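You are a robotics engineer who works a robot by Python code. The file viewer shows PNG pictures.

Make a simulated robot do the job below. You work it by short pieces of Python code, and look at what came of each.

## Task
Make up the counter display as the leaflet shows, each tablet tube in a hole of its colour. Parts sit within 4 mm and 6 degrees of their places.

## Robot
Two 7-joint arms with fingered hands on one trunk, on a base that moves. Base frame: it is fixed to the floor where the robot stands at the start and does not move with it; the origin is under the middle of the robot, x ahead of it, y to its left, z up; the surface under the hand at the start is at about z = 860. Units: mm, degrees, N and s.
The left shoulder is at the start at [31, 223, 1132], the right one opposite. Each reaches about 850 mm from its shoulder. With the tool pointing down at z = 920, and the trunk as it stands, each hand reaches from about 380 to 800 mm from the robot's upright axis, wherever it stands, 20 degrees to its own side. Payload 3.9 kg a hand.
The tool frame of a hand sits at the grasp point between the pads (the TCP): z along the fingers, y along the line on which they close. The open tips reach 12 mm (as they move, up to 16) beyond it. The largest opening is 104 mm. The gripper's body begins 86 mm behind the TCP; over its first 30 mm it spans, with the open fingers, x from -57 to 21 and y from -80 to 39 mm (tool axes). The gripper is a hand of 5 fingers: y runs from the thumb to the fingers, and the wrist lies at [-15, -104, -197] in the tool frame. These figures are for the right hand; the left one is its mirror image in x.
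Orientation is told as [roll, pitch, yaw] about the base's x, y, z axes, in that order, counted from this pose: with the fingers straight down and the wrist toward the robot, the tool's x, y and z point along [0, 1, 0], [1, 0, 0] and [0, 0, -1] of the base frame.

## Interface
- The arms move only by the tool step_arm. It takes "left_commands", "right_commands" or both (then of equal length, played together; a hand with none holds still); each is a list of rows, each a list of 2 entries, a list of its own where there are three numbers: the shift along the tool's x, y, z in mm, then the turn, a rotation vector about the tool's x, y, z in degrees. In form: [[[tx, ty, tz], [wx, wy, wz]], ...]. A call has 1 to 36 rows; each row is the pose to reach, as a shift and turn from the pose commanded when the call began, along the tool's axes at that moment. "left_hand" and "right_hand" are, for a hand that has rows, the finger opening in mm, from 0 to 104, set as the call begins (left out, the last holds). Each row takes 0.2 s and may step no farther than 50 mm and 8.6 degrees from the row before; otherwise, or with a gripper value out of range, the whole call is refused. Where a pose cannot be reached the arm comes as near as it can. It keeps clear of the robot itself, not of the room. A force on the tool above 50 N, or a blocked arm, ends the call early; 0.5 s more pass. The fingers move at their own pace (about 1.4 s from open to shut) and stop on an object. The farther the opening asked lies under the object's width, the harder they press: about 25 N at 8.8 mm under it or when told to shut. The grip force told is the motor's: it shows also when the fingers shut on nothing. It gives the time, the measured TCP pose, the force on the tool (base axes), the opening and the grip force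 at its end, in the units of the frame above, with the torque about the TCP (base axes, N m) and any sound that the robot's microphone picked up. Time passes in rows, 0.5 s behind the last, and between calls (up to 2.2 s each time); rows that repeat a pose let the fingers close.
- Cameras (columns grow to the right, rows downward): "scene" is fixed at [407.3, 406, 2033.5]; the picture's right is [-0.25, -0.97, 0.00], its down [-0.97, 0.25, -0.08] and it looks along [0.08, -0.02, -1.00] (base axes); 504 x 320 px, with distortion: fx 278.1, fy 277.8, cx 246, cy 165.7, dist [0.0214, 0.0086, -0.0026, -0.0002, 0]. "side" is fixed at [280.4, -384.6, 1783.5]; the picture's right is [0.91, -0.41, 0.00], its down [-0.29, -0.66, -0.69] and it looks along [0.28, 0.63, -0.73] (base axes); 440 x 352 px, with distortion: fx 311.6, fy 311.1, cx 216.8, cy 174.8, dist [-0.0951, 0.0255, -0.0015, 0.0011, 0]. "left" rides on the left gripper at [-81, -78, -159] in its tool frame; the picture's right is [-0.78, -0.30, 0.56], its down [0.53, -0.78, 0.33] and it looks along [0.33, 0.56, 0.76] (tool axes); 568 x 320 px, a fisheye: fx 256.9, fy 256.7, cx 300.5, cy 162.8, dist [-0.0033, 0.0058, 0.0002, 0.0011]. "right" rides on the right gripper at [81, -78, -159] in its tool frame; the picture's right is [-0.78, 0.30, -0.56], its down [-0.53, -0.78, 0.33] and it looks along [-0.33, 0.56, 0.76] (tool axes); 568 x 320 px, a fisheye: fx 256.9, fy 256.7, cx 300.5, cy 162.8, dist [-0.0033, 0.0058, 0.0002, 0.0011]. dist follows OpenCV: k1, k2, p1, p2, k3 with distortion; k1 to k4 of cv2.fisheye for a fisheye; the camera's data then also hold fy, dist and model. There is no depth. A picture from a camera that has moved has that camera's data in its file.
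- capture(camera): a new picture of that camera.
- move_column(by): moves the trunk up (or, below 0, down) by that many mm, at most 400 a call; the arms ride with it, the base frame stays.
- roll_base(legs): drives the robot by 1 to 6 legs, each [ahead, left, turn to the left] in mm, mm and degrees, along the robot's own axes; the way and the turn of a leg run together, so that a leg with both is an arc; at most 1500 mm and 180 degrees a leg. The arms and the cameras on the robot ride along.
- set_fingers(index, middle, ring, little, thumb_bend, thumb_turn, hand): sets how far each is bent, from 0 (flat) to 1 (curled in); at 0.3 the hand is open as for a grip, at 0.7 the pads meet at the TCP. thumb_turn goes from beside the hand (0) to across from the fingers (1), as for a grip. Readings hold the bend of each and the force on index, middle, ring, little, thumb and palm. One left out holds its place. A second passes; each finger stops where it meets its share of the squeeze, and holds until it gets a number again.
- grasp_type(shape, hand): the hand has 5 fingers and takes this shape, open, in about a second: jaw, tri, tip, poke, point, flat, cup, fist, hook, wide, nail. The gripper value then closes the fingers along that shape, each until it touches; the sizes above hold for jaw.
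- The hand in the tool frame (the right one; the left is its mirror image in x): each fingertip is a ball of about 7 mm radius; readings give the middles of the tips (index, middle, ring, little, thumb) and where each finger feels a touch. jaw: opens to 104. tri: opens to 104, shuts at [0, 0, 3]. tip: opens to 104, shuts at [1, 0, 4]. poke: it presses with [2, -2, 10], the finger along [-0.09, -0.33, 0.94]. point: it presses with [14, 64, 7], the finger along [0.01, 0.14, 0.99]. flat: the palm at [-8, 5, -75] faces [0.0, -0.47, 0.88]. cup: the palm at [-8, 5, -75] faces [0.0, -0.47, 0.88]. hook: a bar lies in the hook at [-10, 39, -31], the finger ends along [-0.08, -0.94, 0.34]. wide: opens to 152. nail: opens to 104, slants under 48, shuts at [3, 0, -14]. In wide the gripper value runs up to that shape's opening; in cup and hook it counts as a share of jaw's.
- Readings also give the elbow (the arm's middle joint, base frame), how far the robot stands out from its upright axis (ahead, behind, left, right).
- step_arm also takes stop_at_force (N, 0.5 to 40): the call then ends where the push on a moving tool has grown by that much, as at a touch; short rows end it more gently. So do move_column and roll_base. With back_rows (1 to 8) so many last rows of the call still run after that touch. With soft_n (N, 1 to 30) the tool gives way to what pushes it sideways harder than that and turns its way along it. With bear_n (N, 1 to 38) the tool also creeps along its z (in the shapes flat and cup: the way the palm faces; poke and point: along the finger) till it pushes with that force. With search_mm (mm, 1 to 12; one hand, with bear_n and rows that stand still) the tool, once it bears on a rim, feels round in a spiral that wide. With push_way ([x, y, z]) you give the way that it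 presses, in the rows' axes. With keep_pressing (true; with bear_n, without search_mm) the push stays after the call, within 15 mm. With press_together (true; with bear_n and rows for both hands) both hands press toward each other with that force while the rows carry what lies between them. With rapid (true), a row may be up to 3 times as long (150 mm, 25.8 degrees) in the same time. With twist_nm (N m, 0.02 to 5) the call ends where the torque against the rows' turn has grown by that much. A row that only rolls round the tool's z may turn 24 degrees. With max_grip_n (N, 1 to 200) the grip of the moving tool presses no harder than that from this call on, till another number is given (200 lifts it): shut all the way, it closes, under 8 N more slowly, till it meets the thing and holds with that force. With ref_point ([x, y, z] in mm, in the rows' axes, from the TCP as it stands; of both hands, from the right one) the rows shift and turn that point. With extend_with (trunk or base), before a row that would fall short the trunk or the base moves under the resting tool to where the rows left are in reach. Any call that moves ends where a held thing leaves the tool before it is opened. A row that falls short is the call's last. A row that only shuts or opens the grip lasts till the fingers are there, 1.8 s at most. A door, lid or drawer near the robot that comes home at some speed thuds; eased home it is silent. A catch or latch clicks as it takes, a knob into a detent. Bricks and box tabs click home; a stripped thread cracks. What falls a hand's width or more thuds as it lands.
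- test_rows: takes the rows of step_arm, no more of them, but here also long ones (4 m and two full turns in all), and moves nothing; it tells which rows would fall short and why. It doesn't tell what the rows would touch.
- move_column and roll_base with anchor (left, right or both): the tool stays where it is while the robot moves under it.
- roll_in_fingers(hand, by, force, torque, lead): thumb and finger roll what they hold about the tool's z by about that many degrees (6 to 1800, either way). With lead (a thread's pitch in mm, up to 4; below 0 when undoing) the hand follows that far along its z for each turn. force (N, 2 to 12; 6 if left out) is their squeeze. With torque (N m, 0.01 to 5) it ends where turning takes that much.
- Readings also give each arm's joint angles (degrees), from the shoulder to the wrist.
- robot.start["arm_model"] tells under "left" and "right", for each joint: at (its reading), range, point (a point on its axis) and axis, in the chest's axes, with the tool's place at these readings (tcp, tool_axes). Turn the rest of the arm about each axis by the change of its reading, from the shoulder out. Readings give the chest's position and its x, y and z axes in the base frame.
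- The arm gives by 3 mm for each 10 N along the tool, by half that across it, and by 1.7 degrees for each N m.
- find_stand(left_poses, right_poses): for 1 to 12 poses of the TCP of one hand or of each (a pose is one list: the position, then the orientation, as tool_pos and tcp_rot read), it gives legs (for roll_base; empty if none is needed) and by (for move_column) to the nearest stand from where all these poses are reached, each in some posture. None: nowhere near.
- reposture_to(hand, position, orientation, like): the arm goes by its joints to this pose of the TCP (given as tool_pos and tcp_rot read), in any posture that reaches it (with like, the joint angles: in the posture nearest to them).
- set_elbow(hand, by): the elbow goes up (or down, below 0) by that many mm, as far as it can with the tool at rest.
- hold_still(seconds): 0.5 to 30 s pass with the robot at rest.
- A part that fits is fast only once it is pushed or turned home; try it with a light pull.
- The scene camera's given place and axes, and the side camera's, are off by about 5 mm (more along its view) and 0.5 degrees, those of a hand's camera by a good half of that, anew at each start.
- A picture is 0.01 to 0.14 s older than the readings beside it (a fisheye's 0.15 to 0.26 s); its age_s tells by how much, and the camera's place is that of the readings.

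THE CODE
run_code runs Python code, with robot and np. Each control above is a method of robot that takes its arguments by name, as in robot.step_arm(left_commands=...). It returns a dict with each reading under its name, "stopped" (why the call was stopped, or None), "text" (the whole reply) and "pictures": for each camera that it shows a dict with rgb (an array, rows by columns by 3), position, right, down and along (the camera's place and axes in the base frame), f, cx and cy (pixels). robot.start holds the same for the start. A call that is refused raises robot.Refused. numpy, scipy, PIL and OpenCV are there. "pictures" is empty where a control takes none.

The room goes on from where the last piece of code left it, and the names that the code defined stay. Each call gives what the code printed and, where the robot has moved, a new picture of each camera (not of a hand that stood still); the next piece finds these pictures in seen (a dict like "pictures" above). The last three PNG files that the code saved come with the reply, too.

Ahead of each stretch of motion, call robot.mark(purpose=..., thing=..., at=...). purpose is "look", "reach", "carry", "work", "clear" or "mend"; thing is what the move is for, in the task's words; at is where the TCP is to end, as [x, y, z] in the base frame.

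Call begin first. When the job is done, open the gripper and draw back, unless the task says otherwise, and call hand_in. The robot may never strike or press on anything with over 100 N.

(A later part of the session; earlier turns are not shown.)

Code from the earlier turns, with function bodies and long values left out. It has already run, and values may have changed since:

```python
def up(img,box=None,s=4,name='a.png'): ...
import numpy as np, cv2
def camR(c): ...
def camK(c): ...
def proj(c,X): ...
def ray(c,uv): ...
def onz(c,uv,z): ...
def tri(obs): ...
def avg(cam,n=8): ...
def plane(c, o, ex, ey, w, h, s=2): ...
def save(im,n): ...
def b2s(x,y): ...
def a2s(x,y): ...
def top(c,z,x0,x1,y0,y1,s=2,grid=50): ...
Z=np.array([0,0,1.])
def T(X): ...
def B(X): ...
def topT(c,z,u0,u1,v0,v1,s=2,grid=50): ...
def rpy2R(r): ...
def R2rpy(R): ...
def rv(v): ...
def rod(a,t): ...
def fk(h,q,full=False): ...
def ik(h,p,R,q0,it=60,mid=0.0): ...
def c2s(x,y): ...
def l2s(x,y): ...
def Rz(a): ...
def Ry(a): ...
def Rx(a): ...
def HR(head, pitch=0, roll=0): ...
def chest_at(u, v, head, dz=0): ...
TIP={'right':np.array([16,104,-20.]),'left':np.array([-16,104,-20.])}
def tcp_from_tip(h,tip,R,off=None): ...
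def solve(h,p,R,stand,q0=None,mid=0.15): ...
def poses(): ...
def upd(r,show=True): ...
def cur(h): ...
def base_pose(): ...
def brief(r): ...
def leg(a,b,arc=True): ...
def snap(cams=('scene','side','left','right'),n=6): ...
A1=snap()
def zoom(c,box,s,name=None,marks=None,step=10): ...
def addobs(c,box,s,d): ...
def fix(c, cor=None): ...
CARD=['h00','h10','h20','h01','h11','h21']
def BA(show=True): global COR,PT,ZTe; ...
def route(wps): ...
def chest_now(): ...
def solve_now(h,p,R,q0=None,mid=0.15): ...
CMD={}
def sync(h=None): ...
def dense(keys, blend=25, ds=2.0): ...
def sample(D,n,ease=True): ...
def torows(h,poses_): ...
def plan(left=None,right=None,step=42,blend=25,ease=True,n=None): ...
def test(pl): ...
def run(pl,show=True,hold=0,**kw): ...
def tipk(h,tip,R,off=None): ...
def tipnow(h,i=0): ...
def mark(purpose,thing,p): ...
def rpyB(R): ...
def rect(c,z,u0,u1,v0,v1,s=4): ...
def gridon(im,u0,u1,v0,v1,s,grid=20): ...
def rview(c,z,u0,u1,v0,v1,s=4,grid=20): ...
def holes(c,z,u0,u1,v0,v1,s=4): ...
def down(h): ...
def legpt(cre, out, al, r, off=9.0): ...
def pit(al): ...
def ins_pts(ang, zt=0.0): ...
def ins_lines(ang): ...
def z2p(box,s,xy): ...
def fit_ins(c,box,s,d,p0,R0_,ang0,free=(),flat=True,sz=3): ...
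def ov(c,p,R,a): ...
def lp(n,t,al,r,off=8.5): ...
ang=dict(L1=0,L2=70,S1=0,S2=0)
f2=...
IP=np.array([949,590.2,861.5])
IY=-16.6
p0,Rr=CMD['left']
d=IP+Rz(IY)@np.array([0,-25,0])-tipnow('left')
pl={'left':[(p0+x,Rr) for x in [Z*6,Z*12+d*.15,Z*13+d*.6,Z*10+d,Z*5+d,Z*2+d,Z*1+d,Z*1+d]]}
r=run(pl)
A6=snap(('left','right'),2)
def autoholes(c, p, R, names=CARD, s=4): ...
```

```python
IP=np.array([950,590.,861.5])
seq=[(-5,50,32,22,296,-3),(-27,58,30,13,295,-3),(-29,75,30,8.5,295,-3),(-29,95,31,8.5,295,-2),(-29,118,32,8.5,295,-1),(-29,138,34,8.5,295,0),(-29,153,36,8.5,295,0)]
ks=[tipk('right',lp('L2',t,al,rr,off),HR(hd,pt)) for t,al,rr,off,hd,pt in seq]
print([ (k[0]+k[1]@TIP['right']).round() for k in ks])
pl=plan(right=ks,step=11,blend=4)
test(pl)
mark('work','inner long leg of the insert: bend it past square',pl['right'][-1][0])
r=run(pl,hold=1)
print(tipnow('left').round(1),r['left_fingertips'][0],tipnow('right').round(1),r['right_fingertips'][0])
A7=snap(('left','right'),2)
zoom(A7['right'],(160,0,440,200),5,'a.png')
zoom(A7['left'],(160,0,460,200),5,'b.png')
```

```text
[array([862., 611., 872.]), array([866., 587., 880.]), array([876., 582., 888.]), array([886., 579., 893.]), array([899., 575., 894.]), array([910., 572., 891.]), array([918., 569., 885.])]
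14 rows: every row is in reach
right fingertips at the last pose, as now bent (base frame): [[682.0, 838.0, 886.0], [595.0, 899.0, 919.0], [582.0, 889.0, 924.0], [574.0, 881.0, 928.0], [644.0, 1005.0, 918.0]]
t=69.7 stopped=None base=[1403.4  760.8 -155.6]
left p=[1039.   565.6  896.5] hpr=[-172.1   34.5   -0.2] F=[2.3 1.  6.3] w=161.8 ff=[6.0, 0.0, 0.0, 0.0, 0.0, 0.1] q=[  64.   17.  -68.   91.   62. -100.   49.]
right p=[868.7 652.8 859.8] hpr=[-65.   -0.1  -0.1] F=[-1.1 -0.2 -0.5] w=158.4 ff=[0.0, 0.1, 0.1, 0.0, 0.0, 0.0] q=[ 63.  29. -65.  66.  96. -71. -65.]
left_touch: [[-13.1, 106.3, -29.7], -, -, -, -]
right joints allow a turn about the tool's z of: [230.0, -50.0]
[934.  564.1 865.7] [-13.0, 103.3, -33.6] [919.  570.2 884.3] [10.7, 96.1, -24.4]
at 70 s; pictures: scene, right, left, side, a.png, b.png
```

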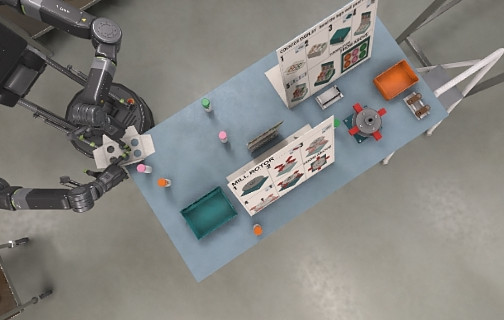

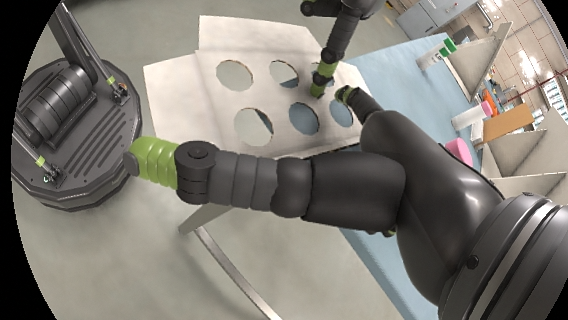

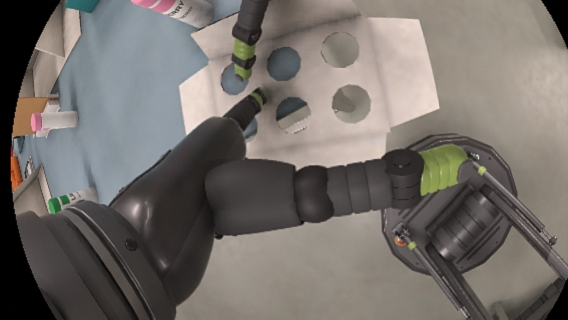

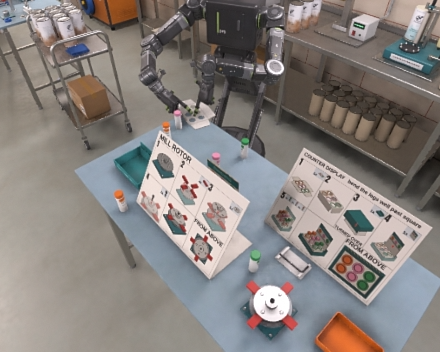

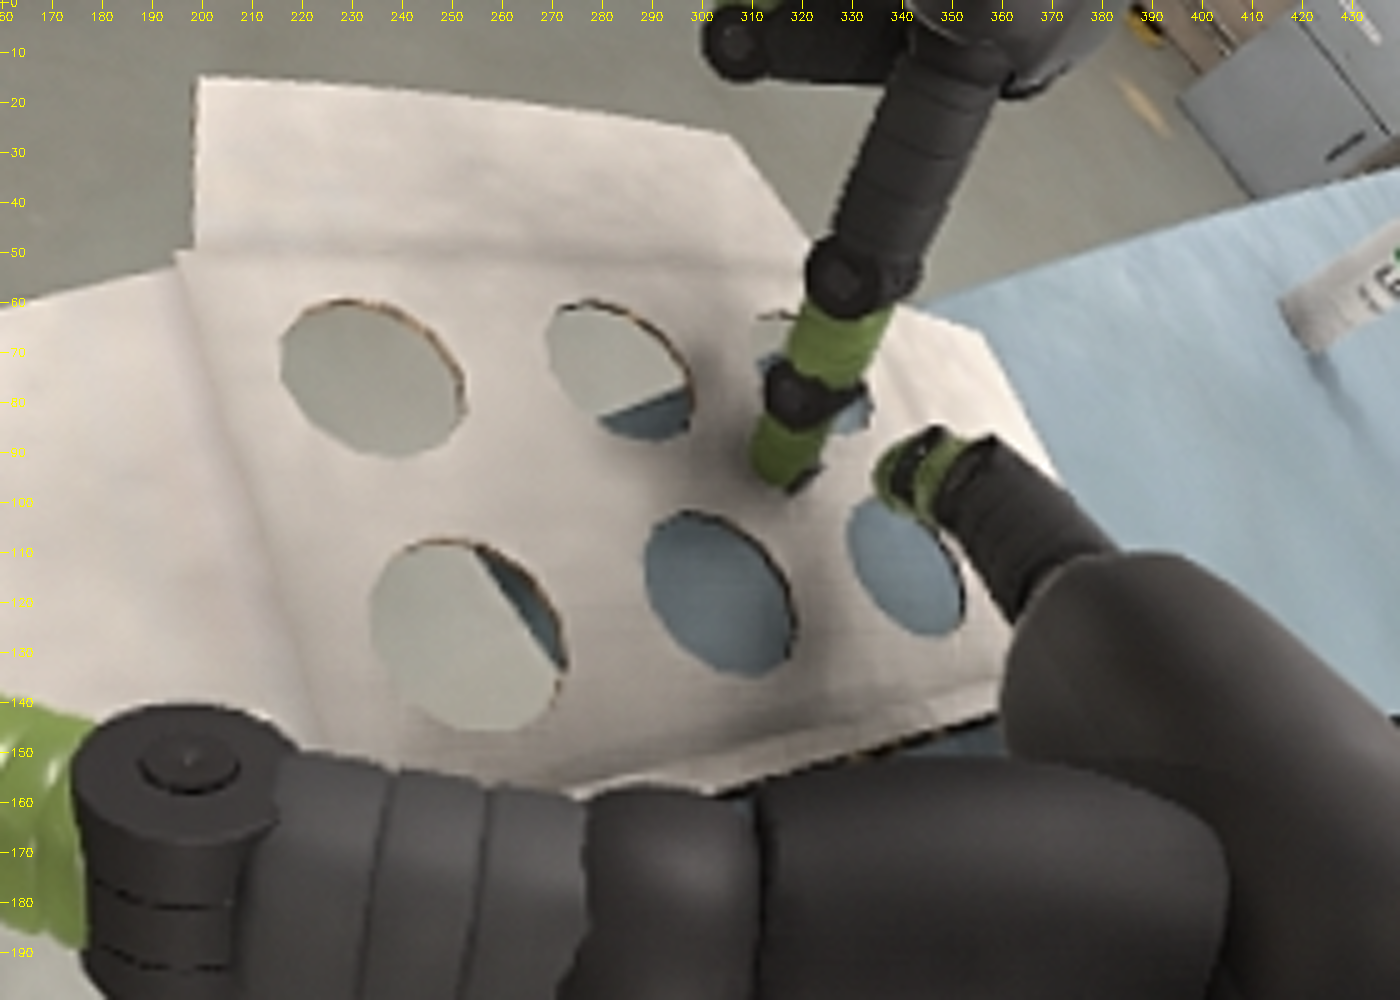

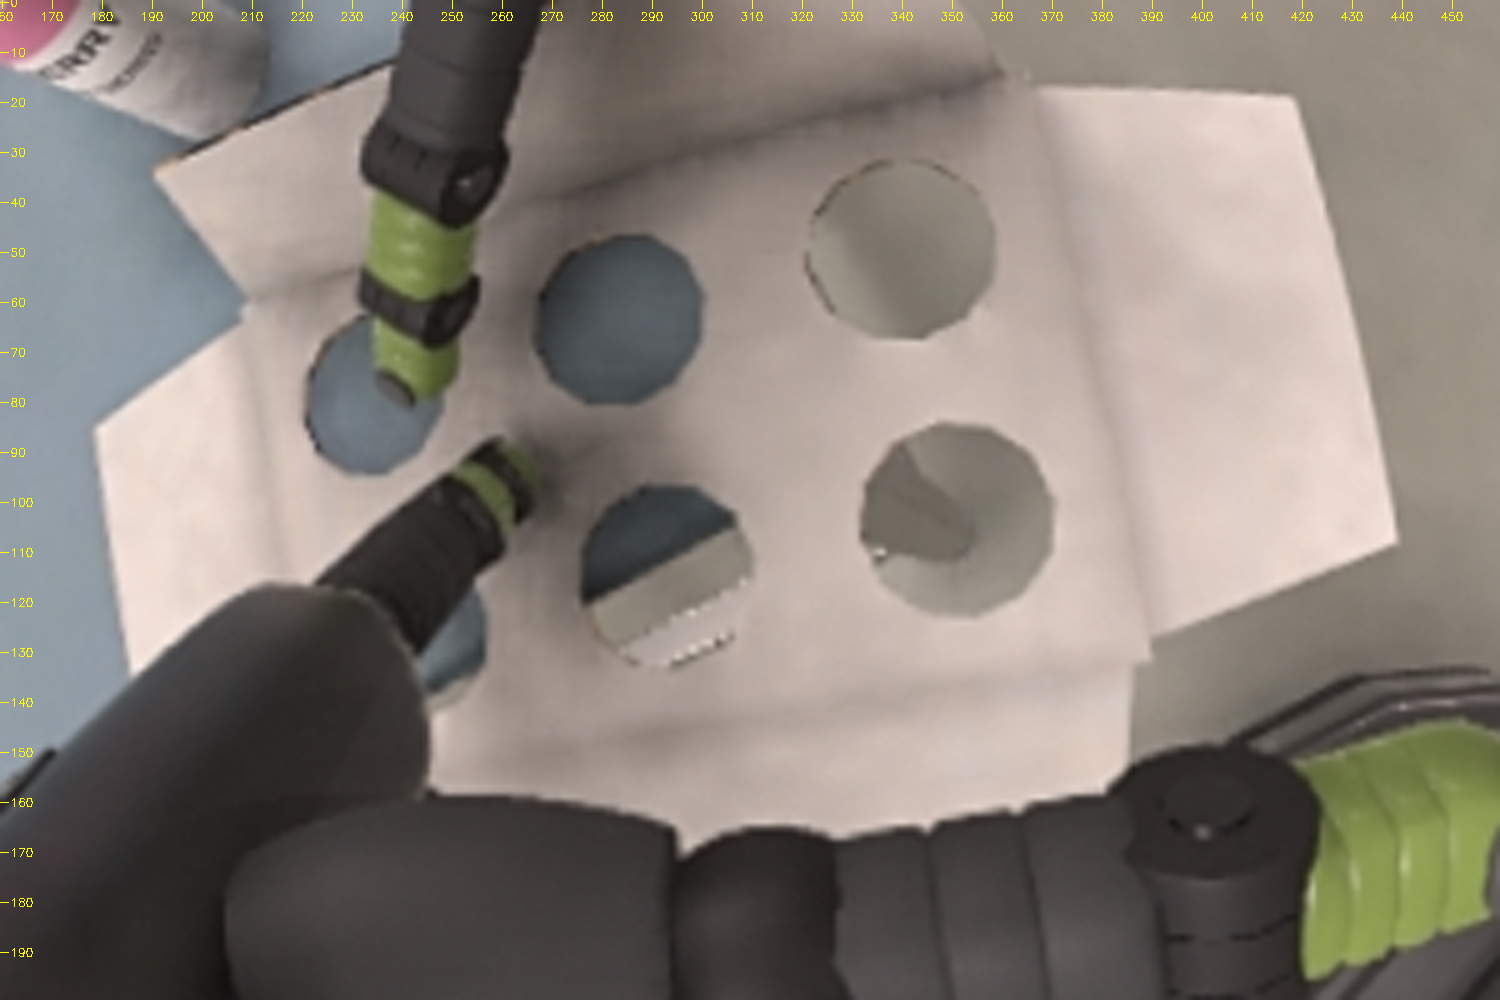

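```python
f2=fit_ins(A7['left'],(160,0),5,dict(h00=(957,520),h10=(667,577),h11=(620,319),h01=(901,249),L2m=(154,174),S1p=(1398,543),S1m=(1296,97),S2m=(95,430)),IP,Rz(IY),dict(L1=0,L2=65,S1=0,S2=0),('L2',))
t=tipnow('right')
pl=plan(right=[tipk('right',t+[-4,6,38],HR(295,-3)),tipk('right',[872,590,948],HR(296,-16))],step=22,blend=8)
mark('mend','inner long leg of the insert: get behind it again',pl['right'][-1][0])
r=run(pl,show=False)
r=upd(robot.grasp_type(shape='point',hand='right'))
print(r['right_fingertips'],r['right_bend'],r['left_fingertips'][0])
print(tipnow('left').round(1),tipnow('right').round(1))
```

```text
left p [947.9 587.8 858.9] ypr [-16.7   0.    0. ] {'L1': 0.0, 'L2': 70.9, 'S1': 0.0, 'S2': 0.0} rms 0.16
t=73.5 stopped=None base=[1403.4  760.8 -155.6]
left p=[1038.8  566.7  899.3] hpr=[-172.4   34.    -0.3] F=[-1.5  1.1  8.7] w=158.9 ff=[8.4, 0.0, 0.0, 0.1, 0.1, 0.0] q=[  64.   17.  -68.   92.   62. -100.   49.]
right p=[823.5 663.9 896.7] hpr=[-64.3 -16.1  -0. ] F=[0.1 0.2 1.2] w=95.7 ff=[0.1, 0.0, 0.0, 0.0, 0.0, 0.1] q=[ 64.  26. -54.  47. 110. -80. -84.]
left_touch: [[-12.7, 105.4, -26.9], -, -, -, -]
[[14.1, 63.9, -0.8], [-9.9, -6.4, -54.5], [-25.4, -10.5, -59.9], [-37.7, -10.8, -60.7], [19.1, 34.3, -27.0]] [0.28, 0.99, 0.98, 0.96, 1.0, 0.6] [-12.0, 97.8, -27.2]
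[941.7 565.8 867.2] [862.8 614.9 915.2]
at 74 s; pictures: scene, right, side
```

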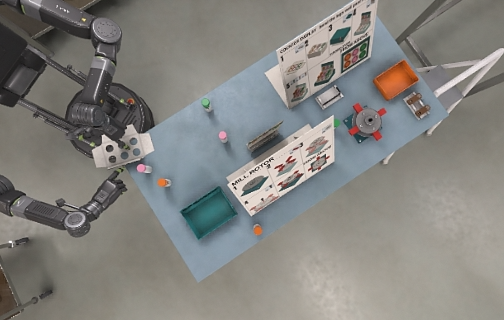

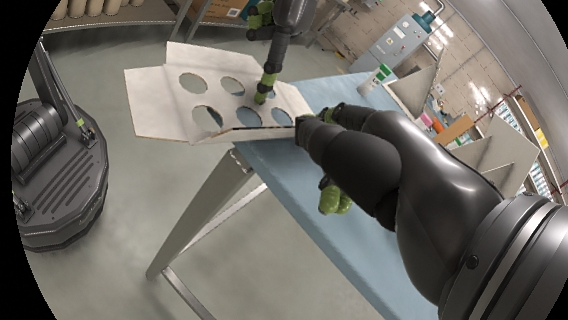

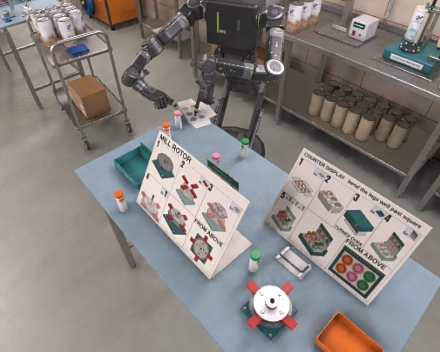

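```python
TIP['right']=np.array([14,63.5,-.5])
IP=np.array([949.5,589.5,861.5])
seq=[(-18,55,30,17,296,-18),(-29,68,27,11,295,-18),(-29,90,26,8.5,295,-18),(-29,115,27,8.5,295,-18),(-29,137,31,8.5,295,-17),(-29,152,35,8.5,295,-16)]
ks=[tipk('right',lp('L2',t,al,rr,off),HR(hd,pt)) for t,al,rr,off,hd,pt in seq]
print([ (k[0]+k[1]@TIP['right']).round() for k in ks])
pl=plan(right=ks,step=9,blend=3)
test(pl)
mark('mend','inner long leg of the insert: bend it past square',pl['right'][-1][0])
r=run(pl,hold=2)
print(tipnow('left').round(1),r['left_fingertips'][0],tipnow('right').round(1),r['right_fingertips'][0])
A7=snap(('left','right'),2)
zoom(A7['right'],(160,0,440,200),5,'a.png')
zoom(A7['left'],(160,0,460,200),5,'b.png')
```

```text
[array([864., 596., 876.]), array([871., 583., 882.]), array([883., 579., 888.]), array([894., 576., 890.]), array([907., 572., 889.]), array([917., 569., 885.])]
15 rows: every row is in reach
right fingertips at the last pose, as now bent (base frame): [[682.0, 838.0, 886.0], [606.0, 881.0, 920.0], [593.0, 873.0, 923.0], [583.0, 865.0, 924.0], [660.0, 867.0, 903.0]]
t=77.5 stopped=None base=[1403.3  760.8 -155.6]
left p=[1038.5  566.6  898.8] hpr=[-172.4   33.7   -0.4] F=[ 2.9  0.4 10.1] w=158.0 ff=[10.9, 0.0, 0.1, 0.0, 0.0, 0.0] q=[  64.   18.  -68.   92.   62. -100.   49.]
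right p=[880.1 618.4 870.3] hpr=[-65.  -16.4   0.1] F=[-1.2 -0.5  1.3] w=0.0 ff=[1.6, 0.0, 0.0, 0.0, 0.1, 0.0] q=[ 58.  27. -57.  61. 108. -69. -75.]
left_mean force: [1.23, 0.28, 11.17]
left_touch: [[-14.0, 102.6, -22.4], -, -, -, -]
right_mean force: [-0.62, -0.05, 1.02]
right_touch: [[18.9, 69.3, 4.2], -, -, -, -]
right joints allow a turn about the tool's z of: [230.0, -50.0]
[944.4 565.3 866.5] [-11.4, 95.7, -24.9] [918.7 569.  889.1] [14.1, 63.9, -0.8]
at 77 s; pictures: scene, right, side, a.png, b.png
```

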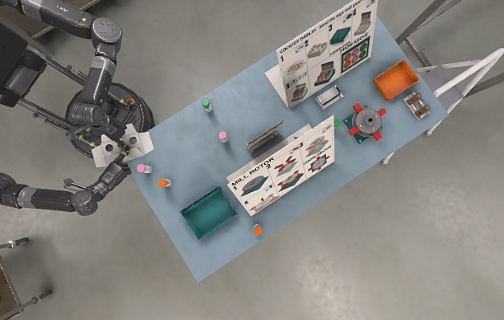

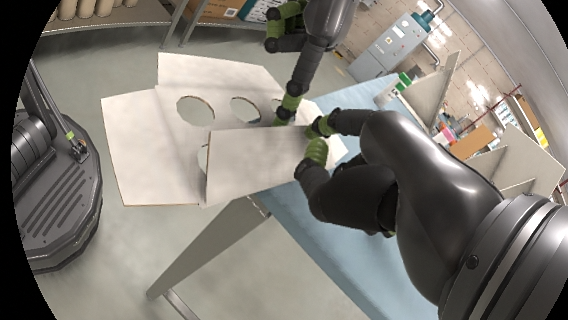

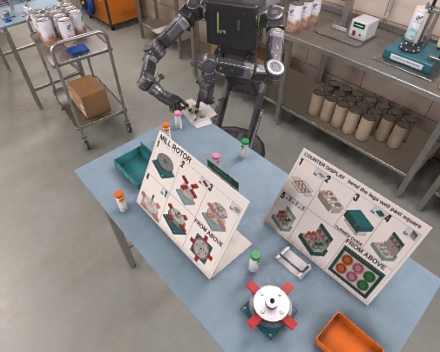

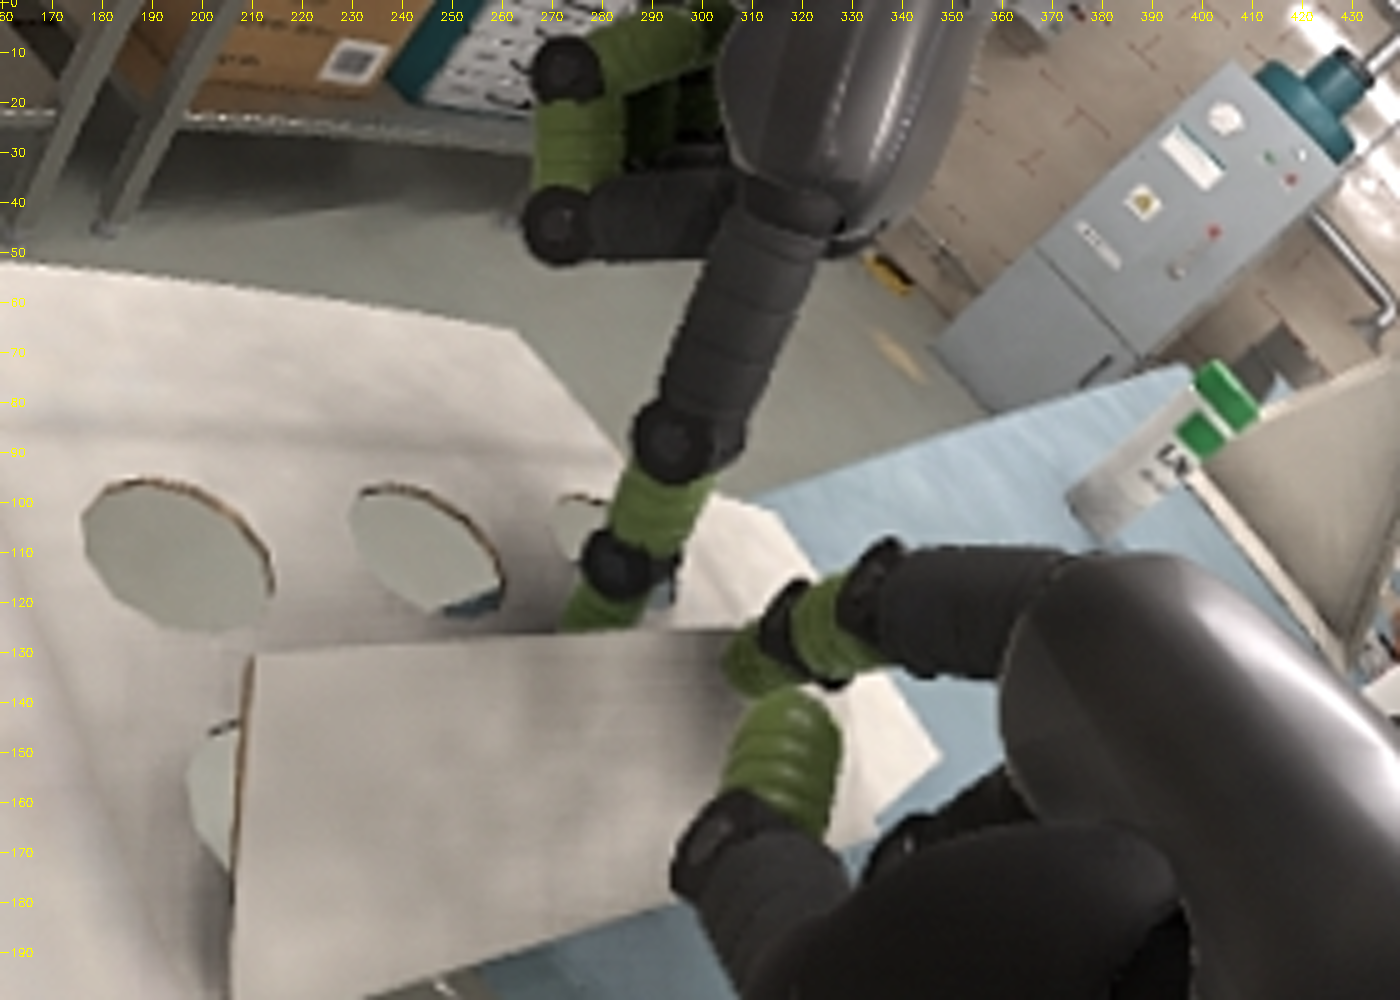

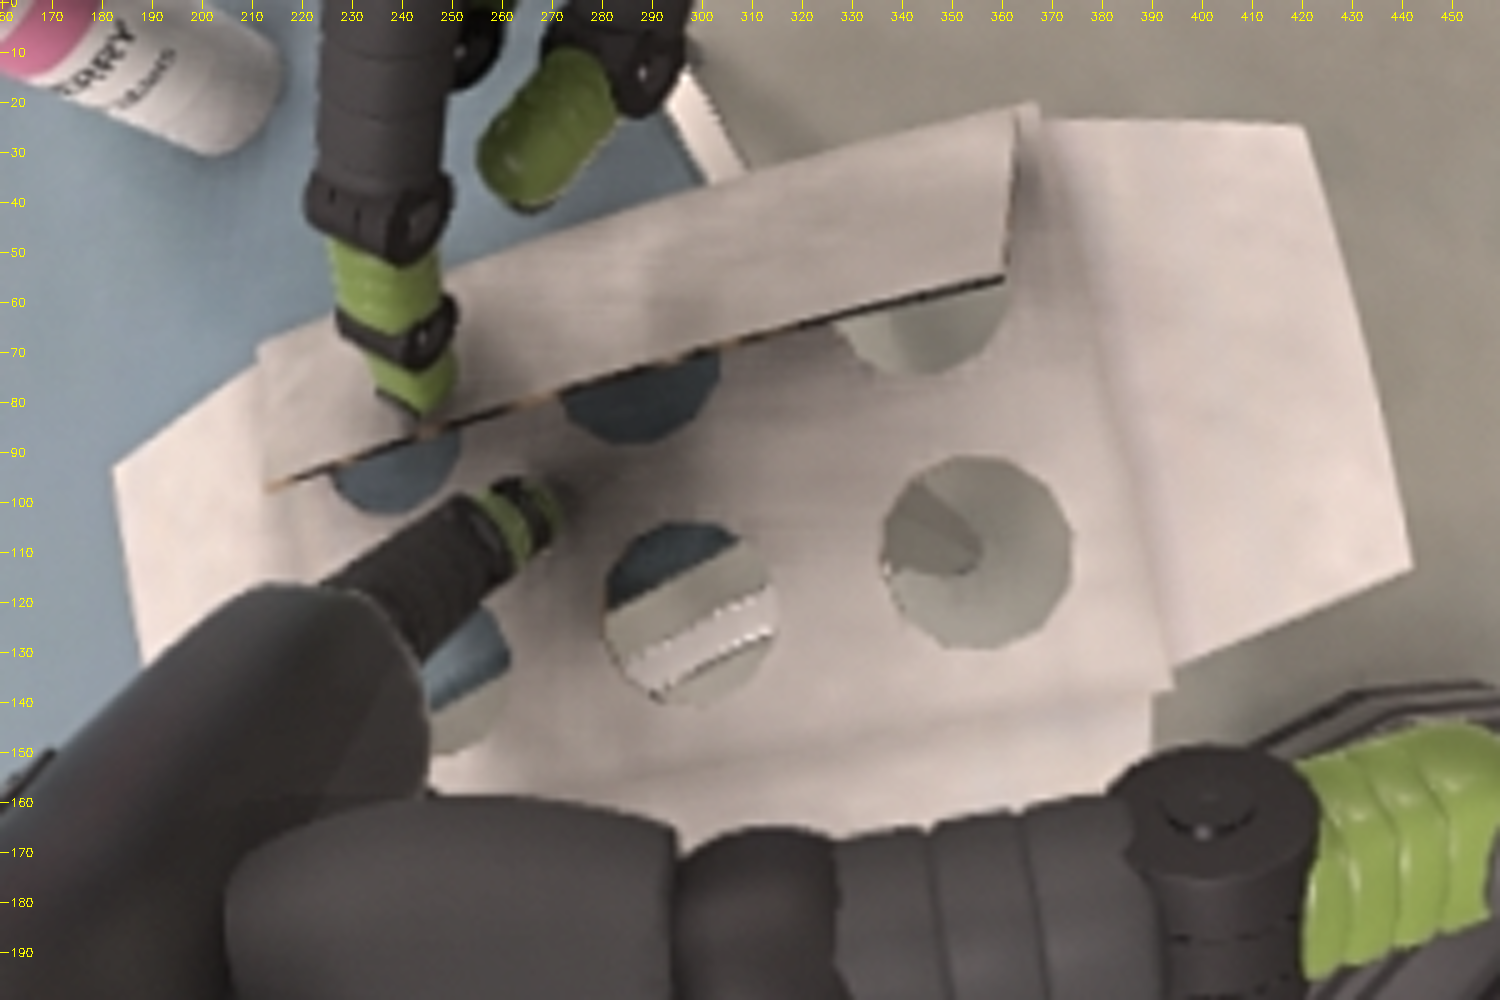

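```python
ang=dict(L1=0,L2=145,S1=0,S2=0)
f2=fit_ins(A7['left'],(160,0),5,dict(h00=(976,552),h10=(692,615),L2m=(266,490),L2p=(1004,281),S1p=(1414,568),S1m=(1304,125),S2m=(113,468),cpp=(1174,688)),IP,Rz(IY),ang,('L2',))
f1=fit_ins(A7['right'],(160,0),5,dict(h00=(177,556),h10=(426,549),L2p=(252,657),L1m=(513,327),S2m=(942,756),S2p=(775,512)),IP,Rz(IY),ang,('L2',))
print(f2[1].T@(tipnow('right')-f2[0]),f2[1].T@(tipnow('left')-f2[0]))
```

```text
left p [952.2 589.5 860.7] ypr [-15.7   0.4   0.1] {'L1': 0.0, 'L2': 146.6, 'S1': 0.0, 'S2': 0.0} rms 0.22
right p [948.8 590.4 862.9] ypr [-15.6  -0.1  -0.3] {'L1': 0.0, 'L2': 144.2, 'S1': 0.0, 'S2': 0.0} rms 0.18
[-26.93626491 -28.73145837  28.38111311] [ -1.06630366 -25.43605254   5.88792471]
at 77 s; pictures: none, as the robot has not moved
```

```python
IP=np.array([950.5,590,861.5]);IY=-15.7
p0,Rr=CMD['right'];out=Rz(IY)@np.array([-1,0,0.])
ks=[(p0+x,Rr) for x in [Z*-3,Z*-3,out*3+Z*3,out*13+Z*7,out*25+Z*9,out*37+Z*10,out*47+Z*11,out*53+Z*12,out*55+Z*12]]
mark('work','inner long leg of the insert: bend it past square',ks[-1][0])
r=run({'right':ks},hold=1)
print(tipnow('left').round(1),tipnow('right').round(1),r['right_fingertips'][0])
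A7=snap(('left','right'),2)
zoom(A7['right'],(120,20,400,220),5,'a.png')
zoom(A7['left'],(160,0,460,200),5,'b.png')
```

```text
t=80.0 stopped=None base=[1403.3  760.8 -155.6]
left p=[1037.4  566.   899.3] hpr=[-172.    33.7   -0.2] F=[-2.7 -0.7  8.4] w=158.4 ff=[7.7, 0.0, 0.0, 0.1, 0.0, 0.1] q=[  64.   17.  -68.   92.   62. -100.   49.]
right p=[826.1 633.  881.8] hpr=[-65.1 -16.3  -0.1] F=[-0.1 -0.5  0.6] w=96.1 ff=[0.1, 0.1, 0.0, 0.1, 0.1, 0.1] q=[ 64.  22. -55.  43. 109. -77. -84.]
left_touch: [[-12.4, 102.2, -23.3], -, -, -, -]
right joints allow a turn about the tool's z of: [210.0, -10.0]
[941.  564.3 866.7] [864.  584.3 899.8] [13.8, 62.8, -0.4]
at 80 s; pictures: scene, right, side, a.png, b.png
```

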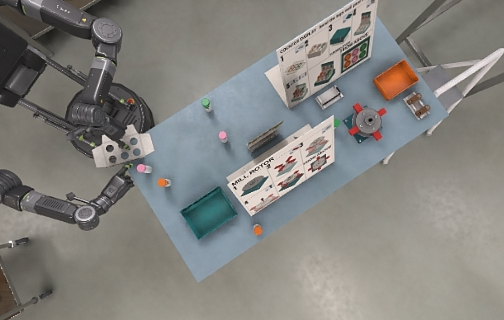

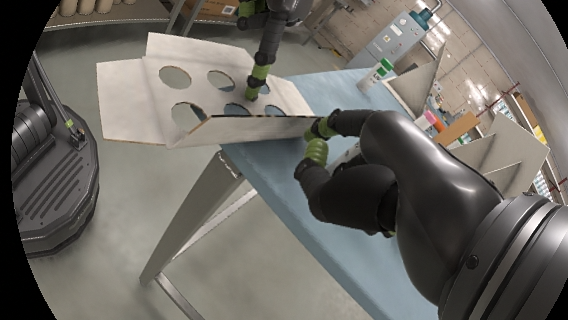

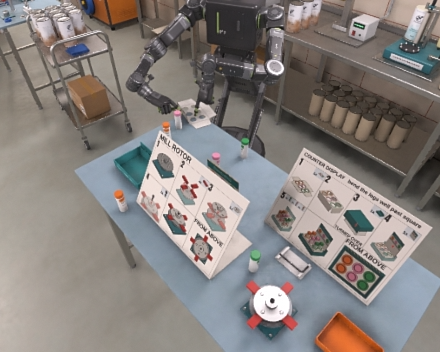

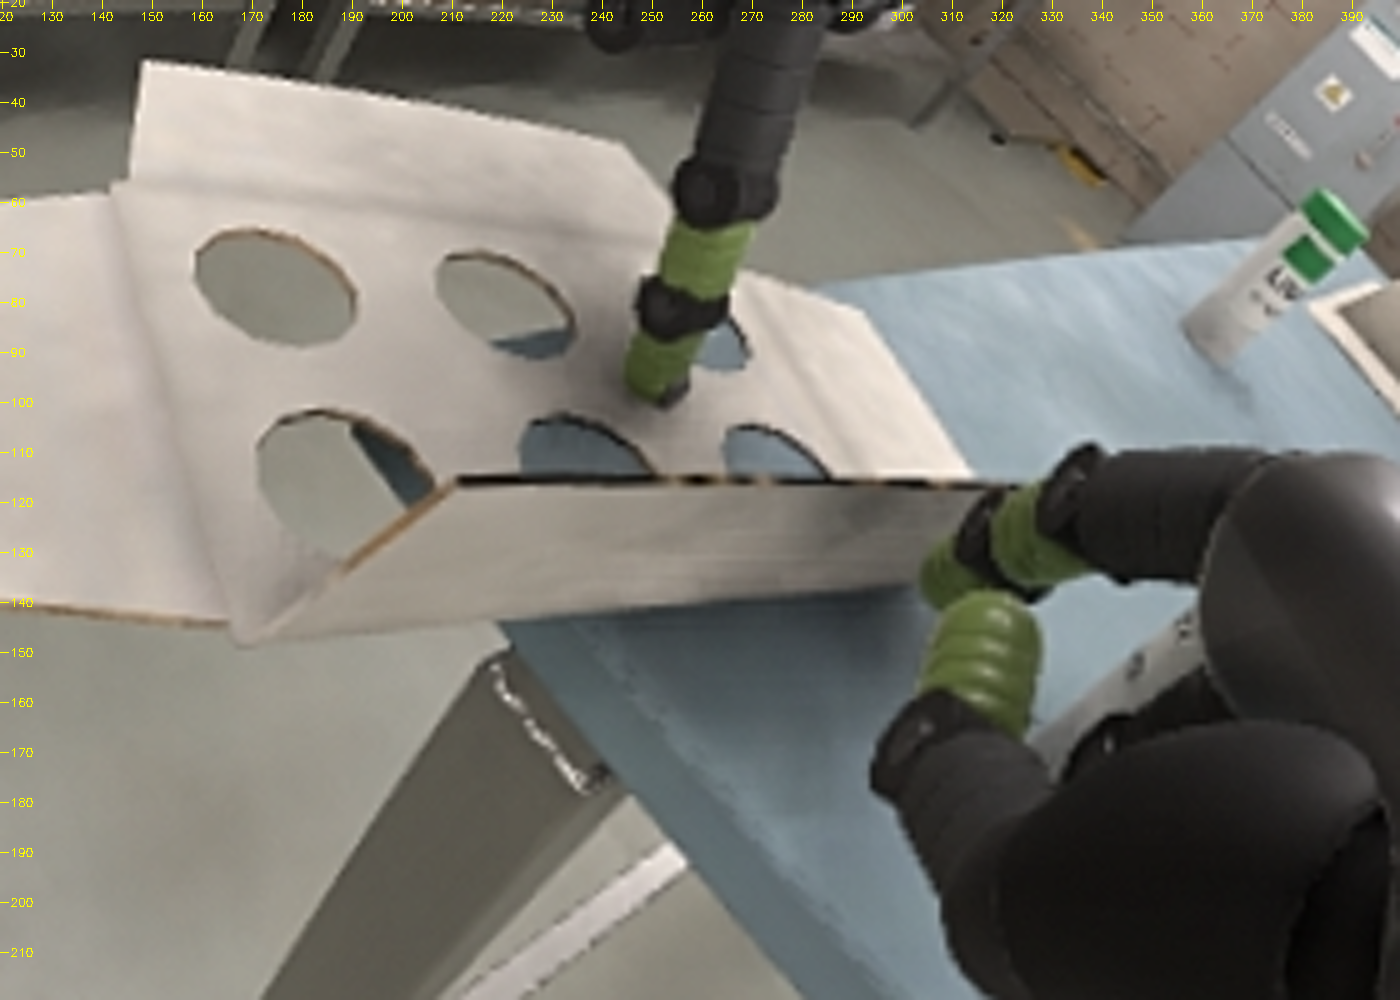

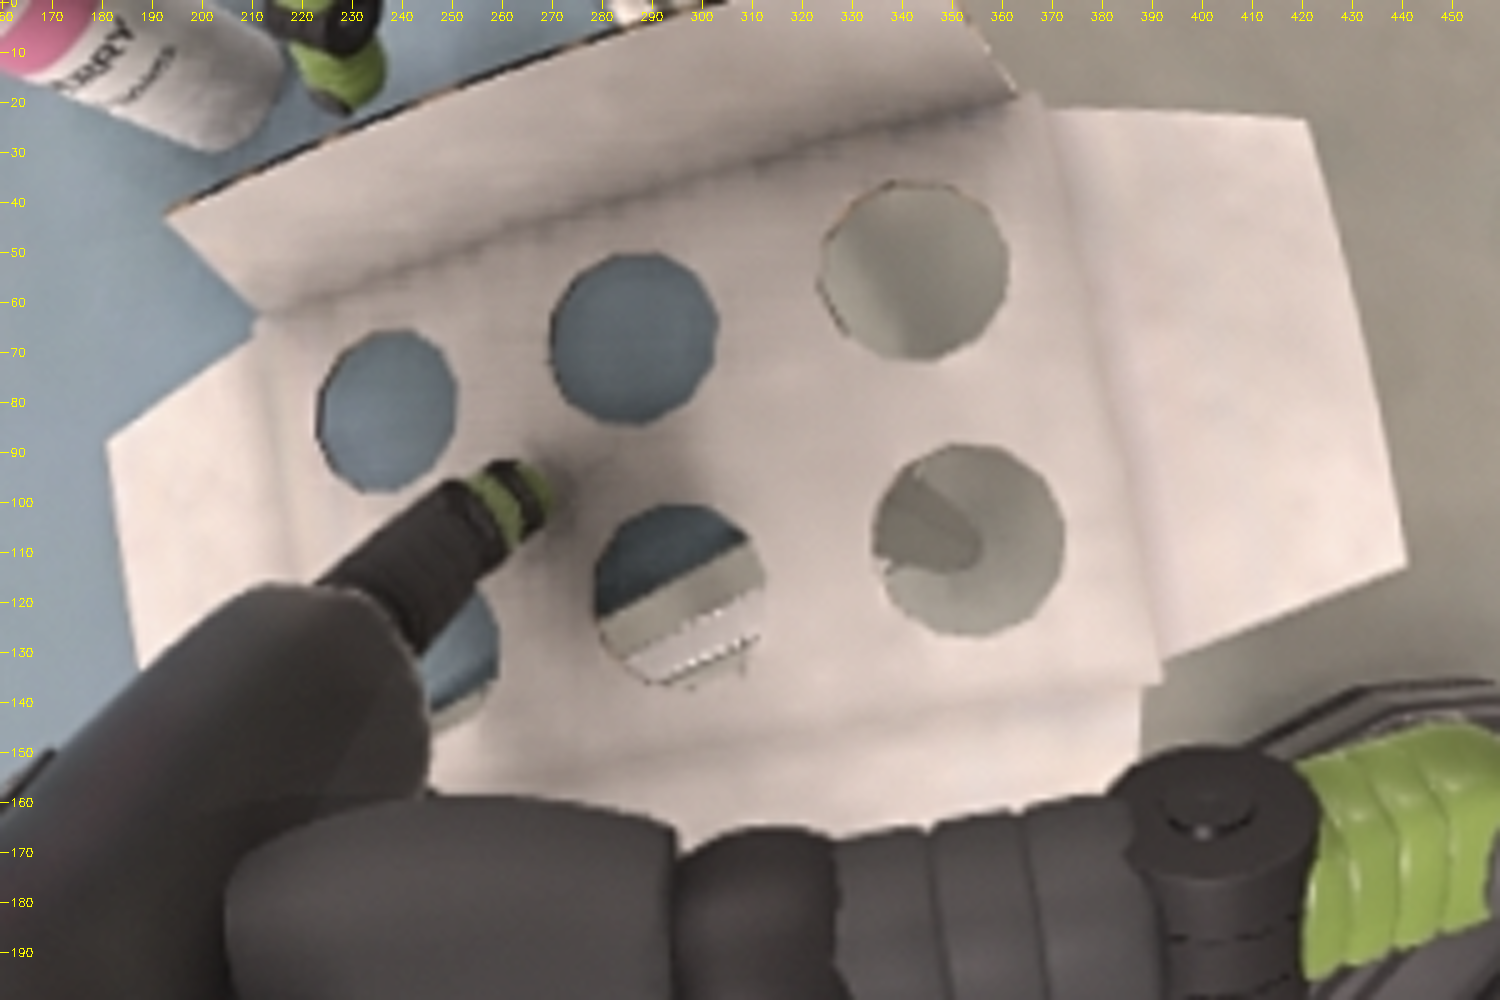

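```python
ang=dict(L1=0,L2=80,S1=0,S2=0)
f2=fit_ins(A7['left'],(160,0),5,dict(h00=(968,540),h10=(679,594),h11=(633,338),h01=(914,269),h21=(387,410),L2m=(162,216),S1p=(1409,564),S1m=(1306,119),S2m=(105,442),cpp=(1164,683)),IP,Rz(IY),ang,('L2',))
f1=fit_ins(A7['right'],(120,20),5,dict(h00=(275,287),h10=(505,305),L2p=(455,484),L1m=(622,144),L1p=(141,60),S2p=(862,309),cmp=(240,646)),IP,Rz(IY),ang,('L2',))
zoom(A1['right'],(160,80,260,160),14,'a.png',step=5)
zoom(A1['left'],(430,55,525,170),12,'b.png',step=5)
zoom(A1['scene'],(172,178,244,246),18,'c.png',step=5)
```

```text
left p [947.7 589.5 860.5] ypr [-16.8   0.2  -0.1] {'L1': 0.0, 'L2': 79.3, 'S1': 0.0, 'S2': 0.0} rms 0.25
right p [944.1 590.1 862.6] ypr [-16.5  -0.2   0.1] {'L1': 0.0, 'L2': 79.0, 'S1': 0.0, 'S2': 0.0} rms 0.39
at 80 s; pictures: a.png, b.png, c.png
```

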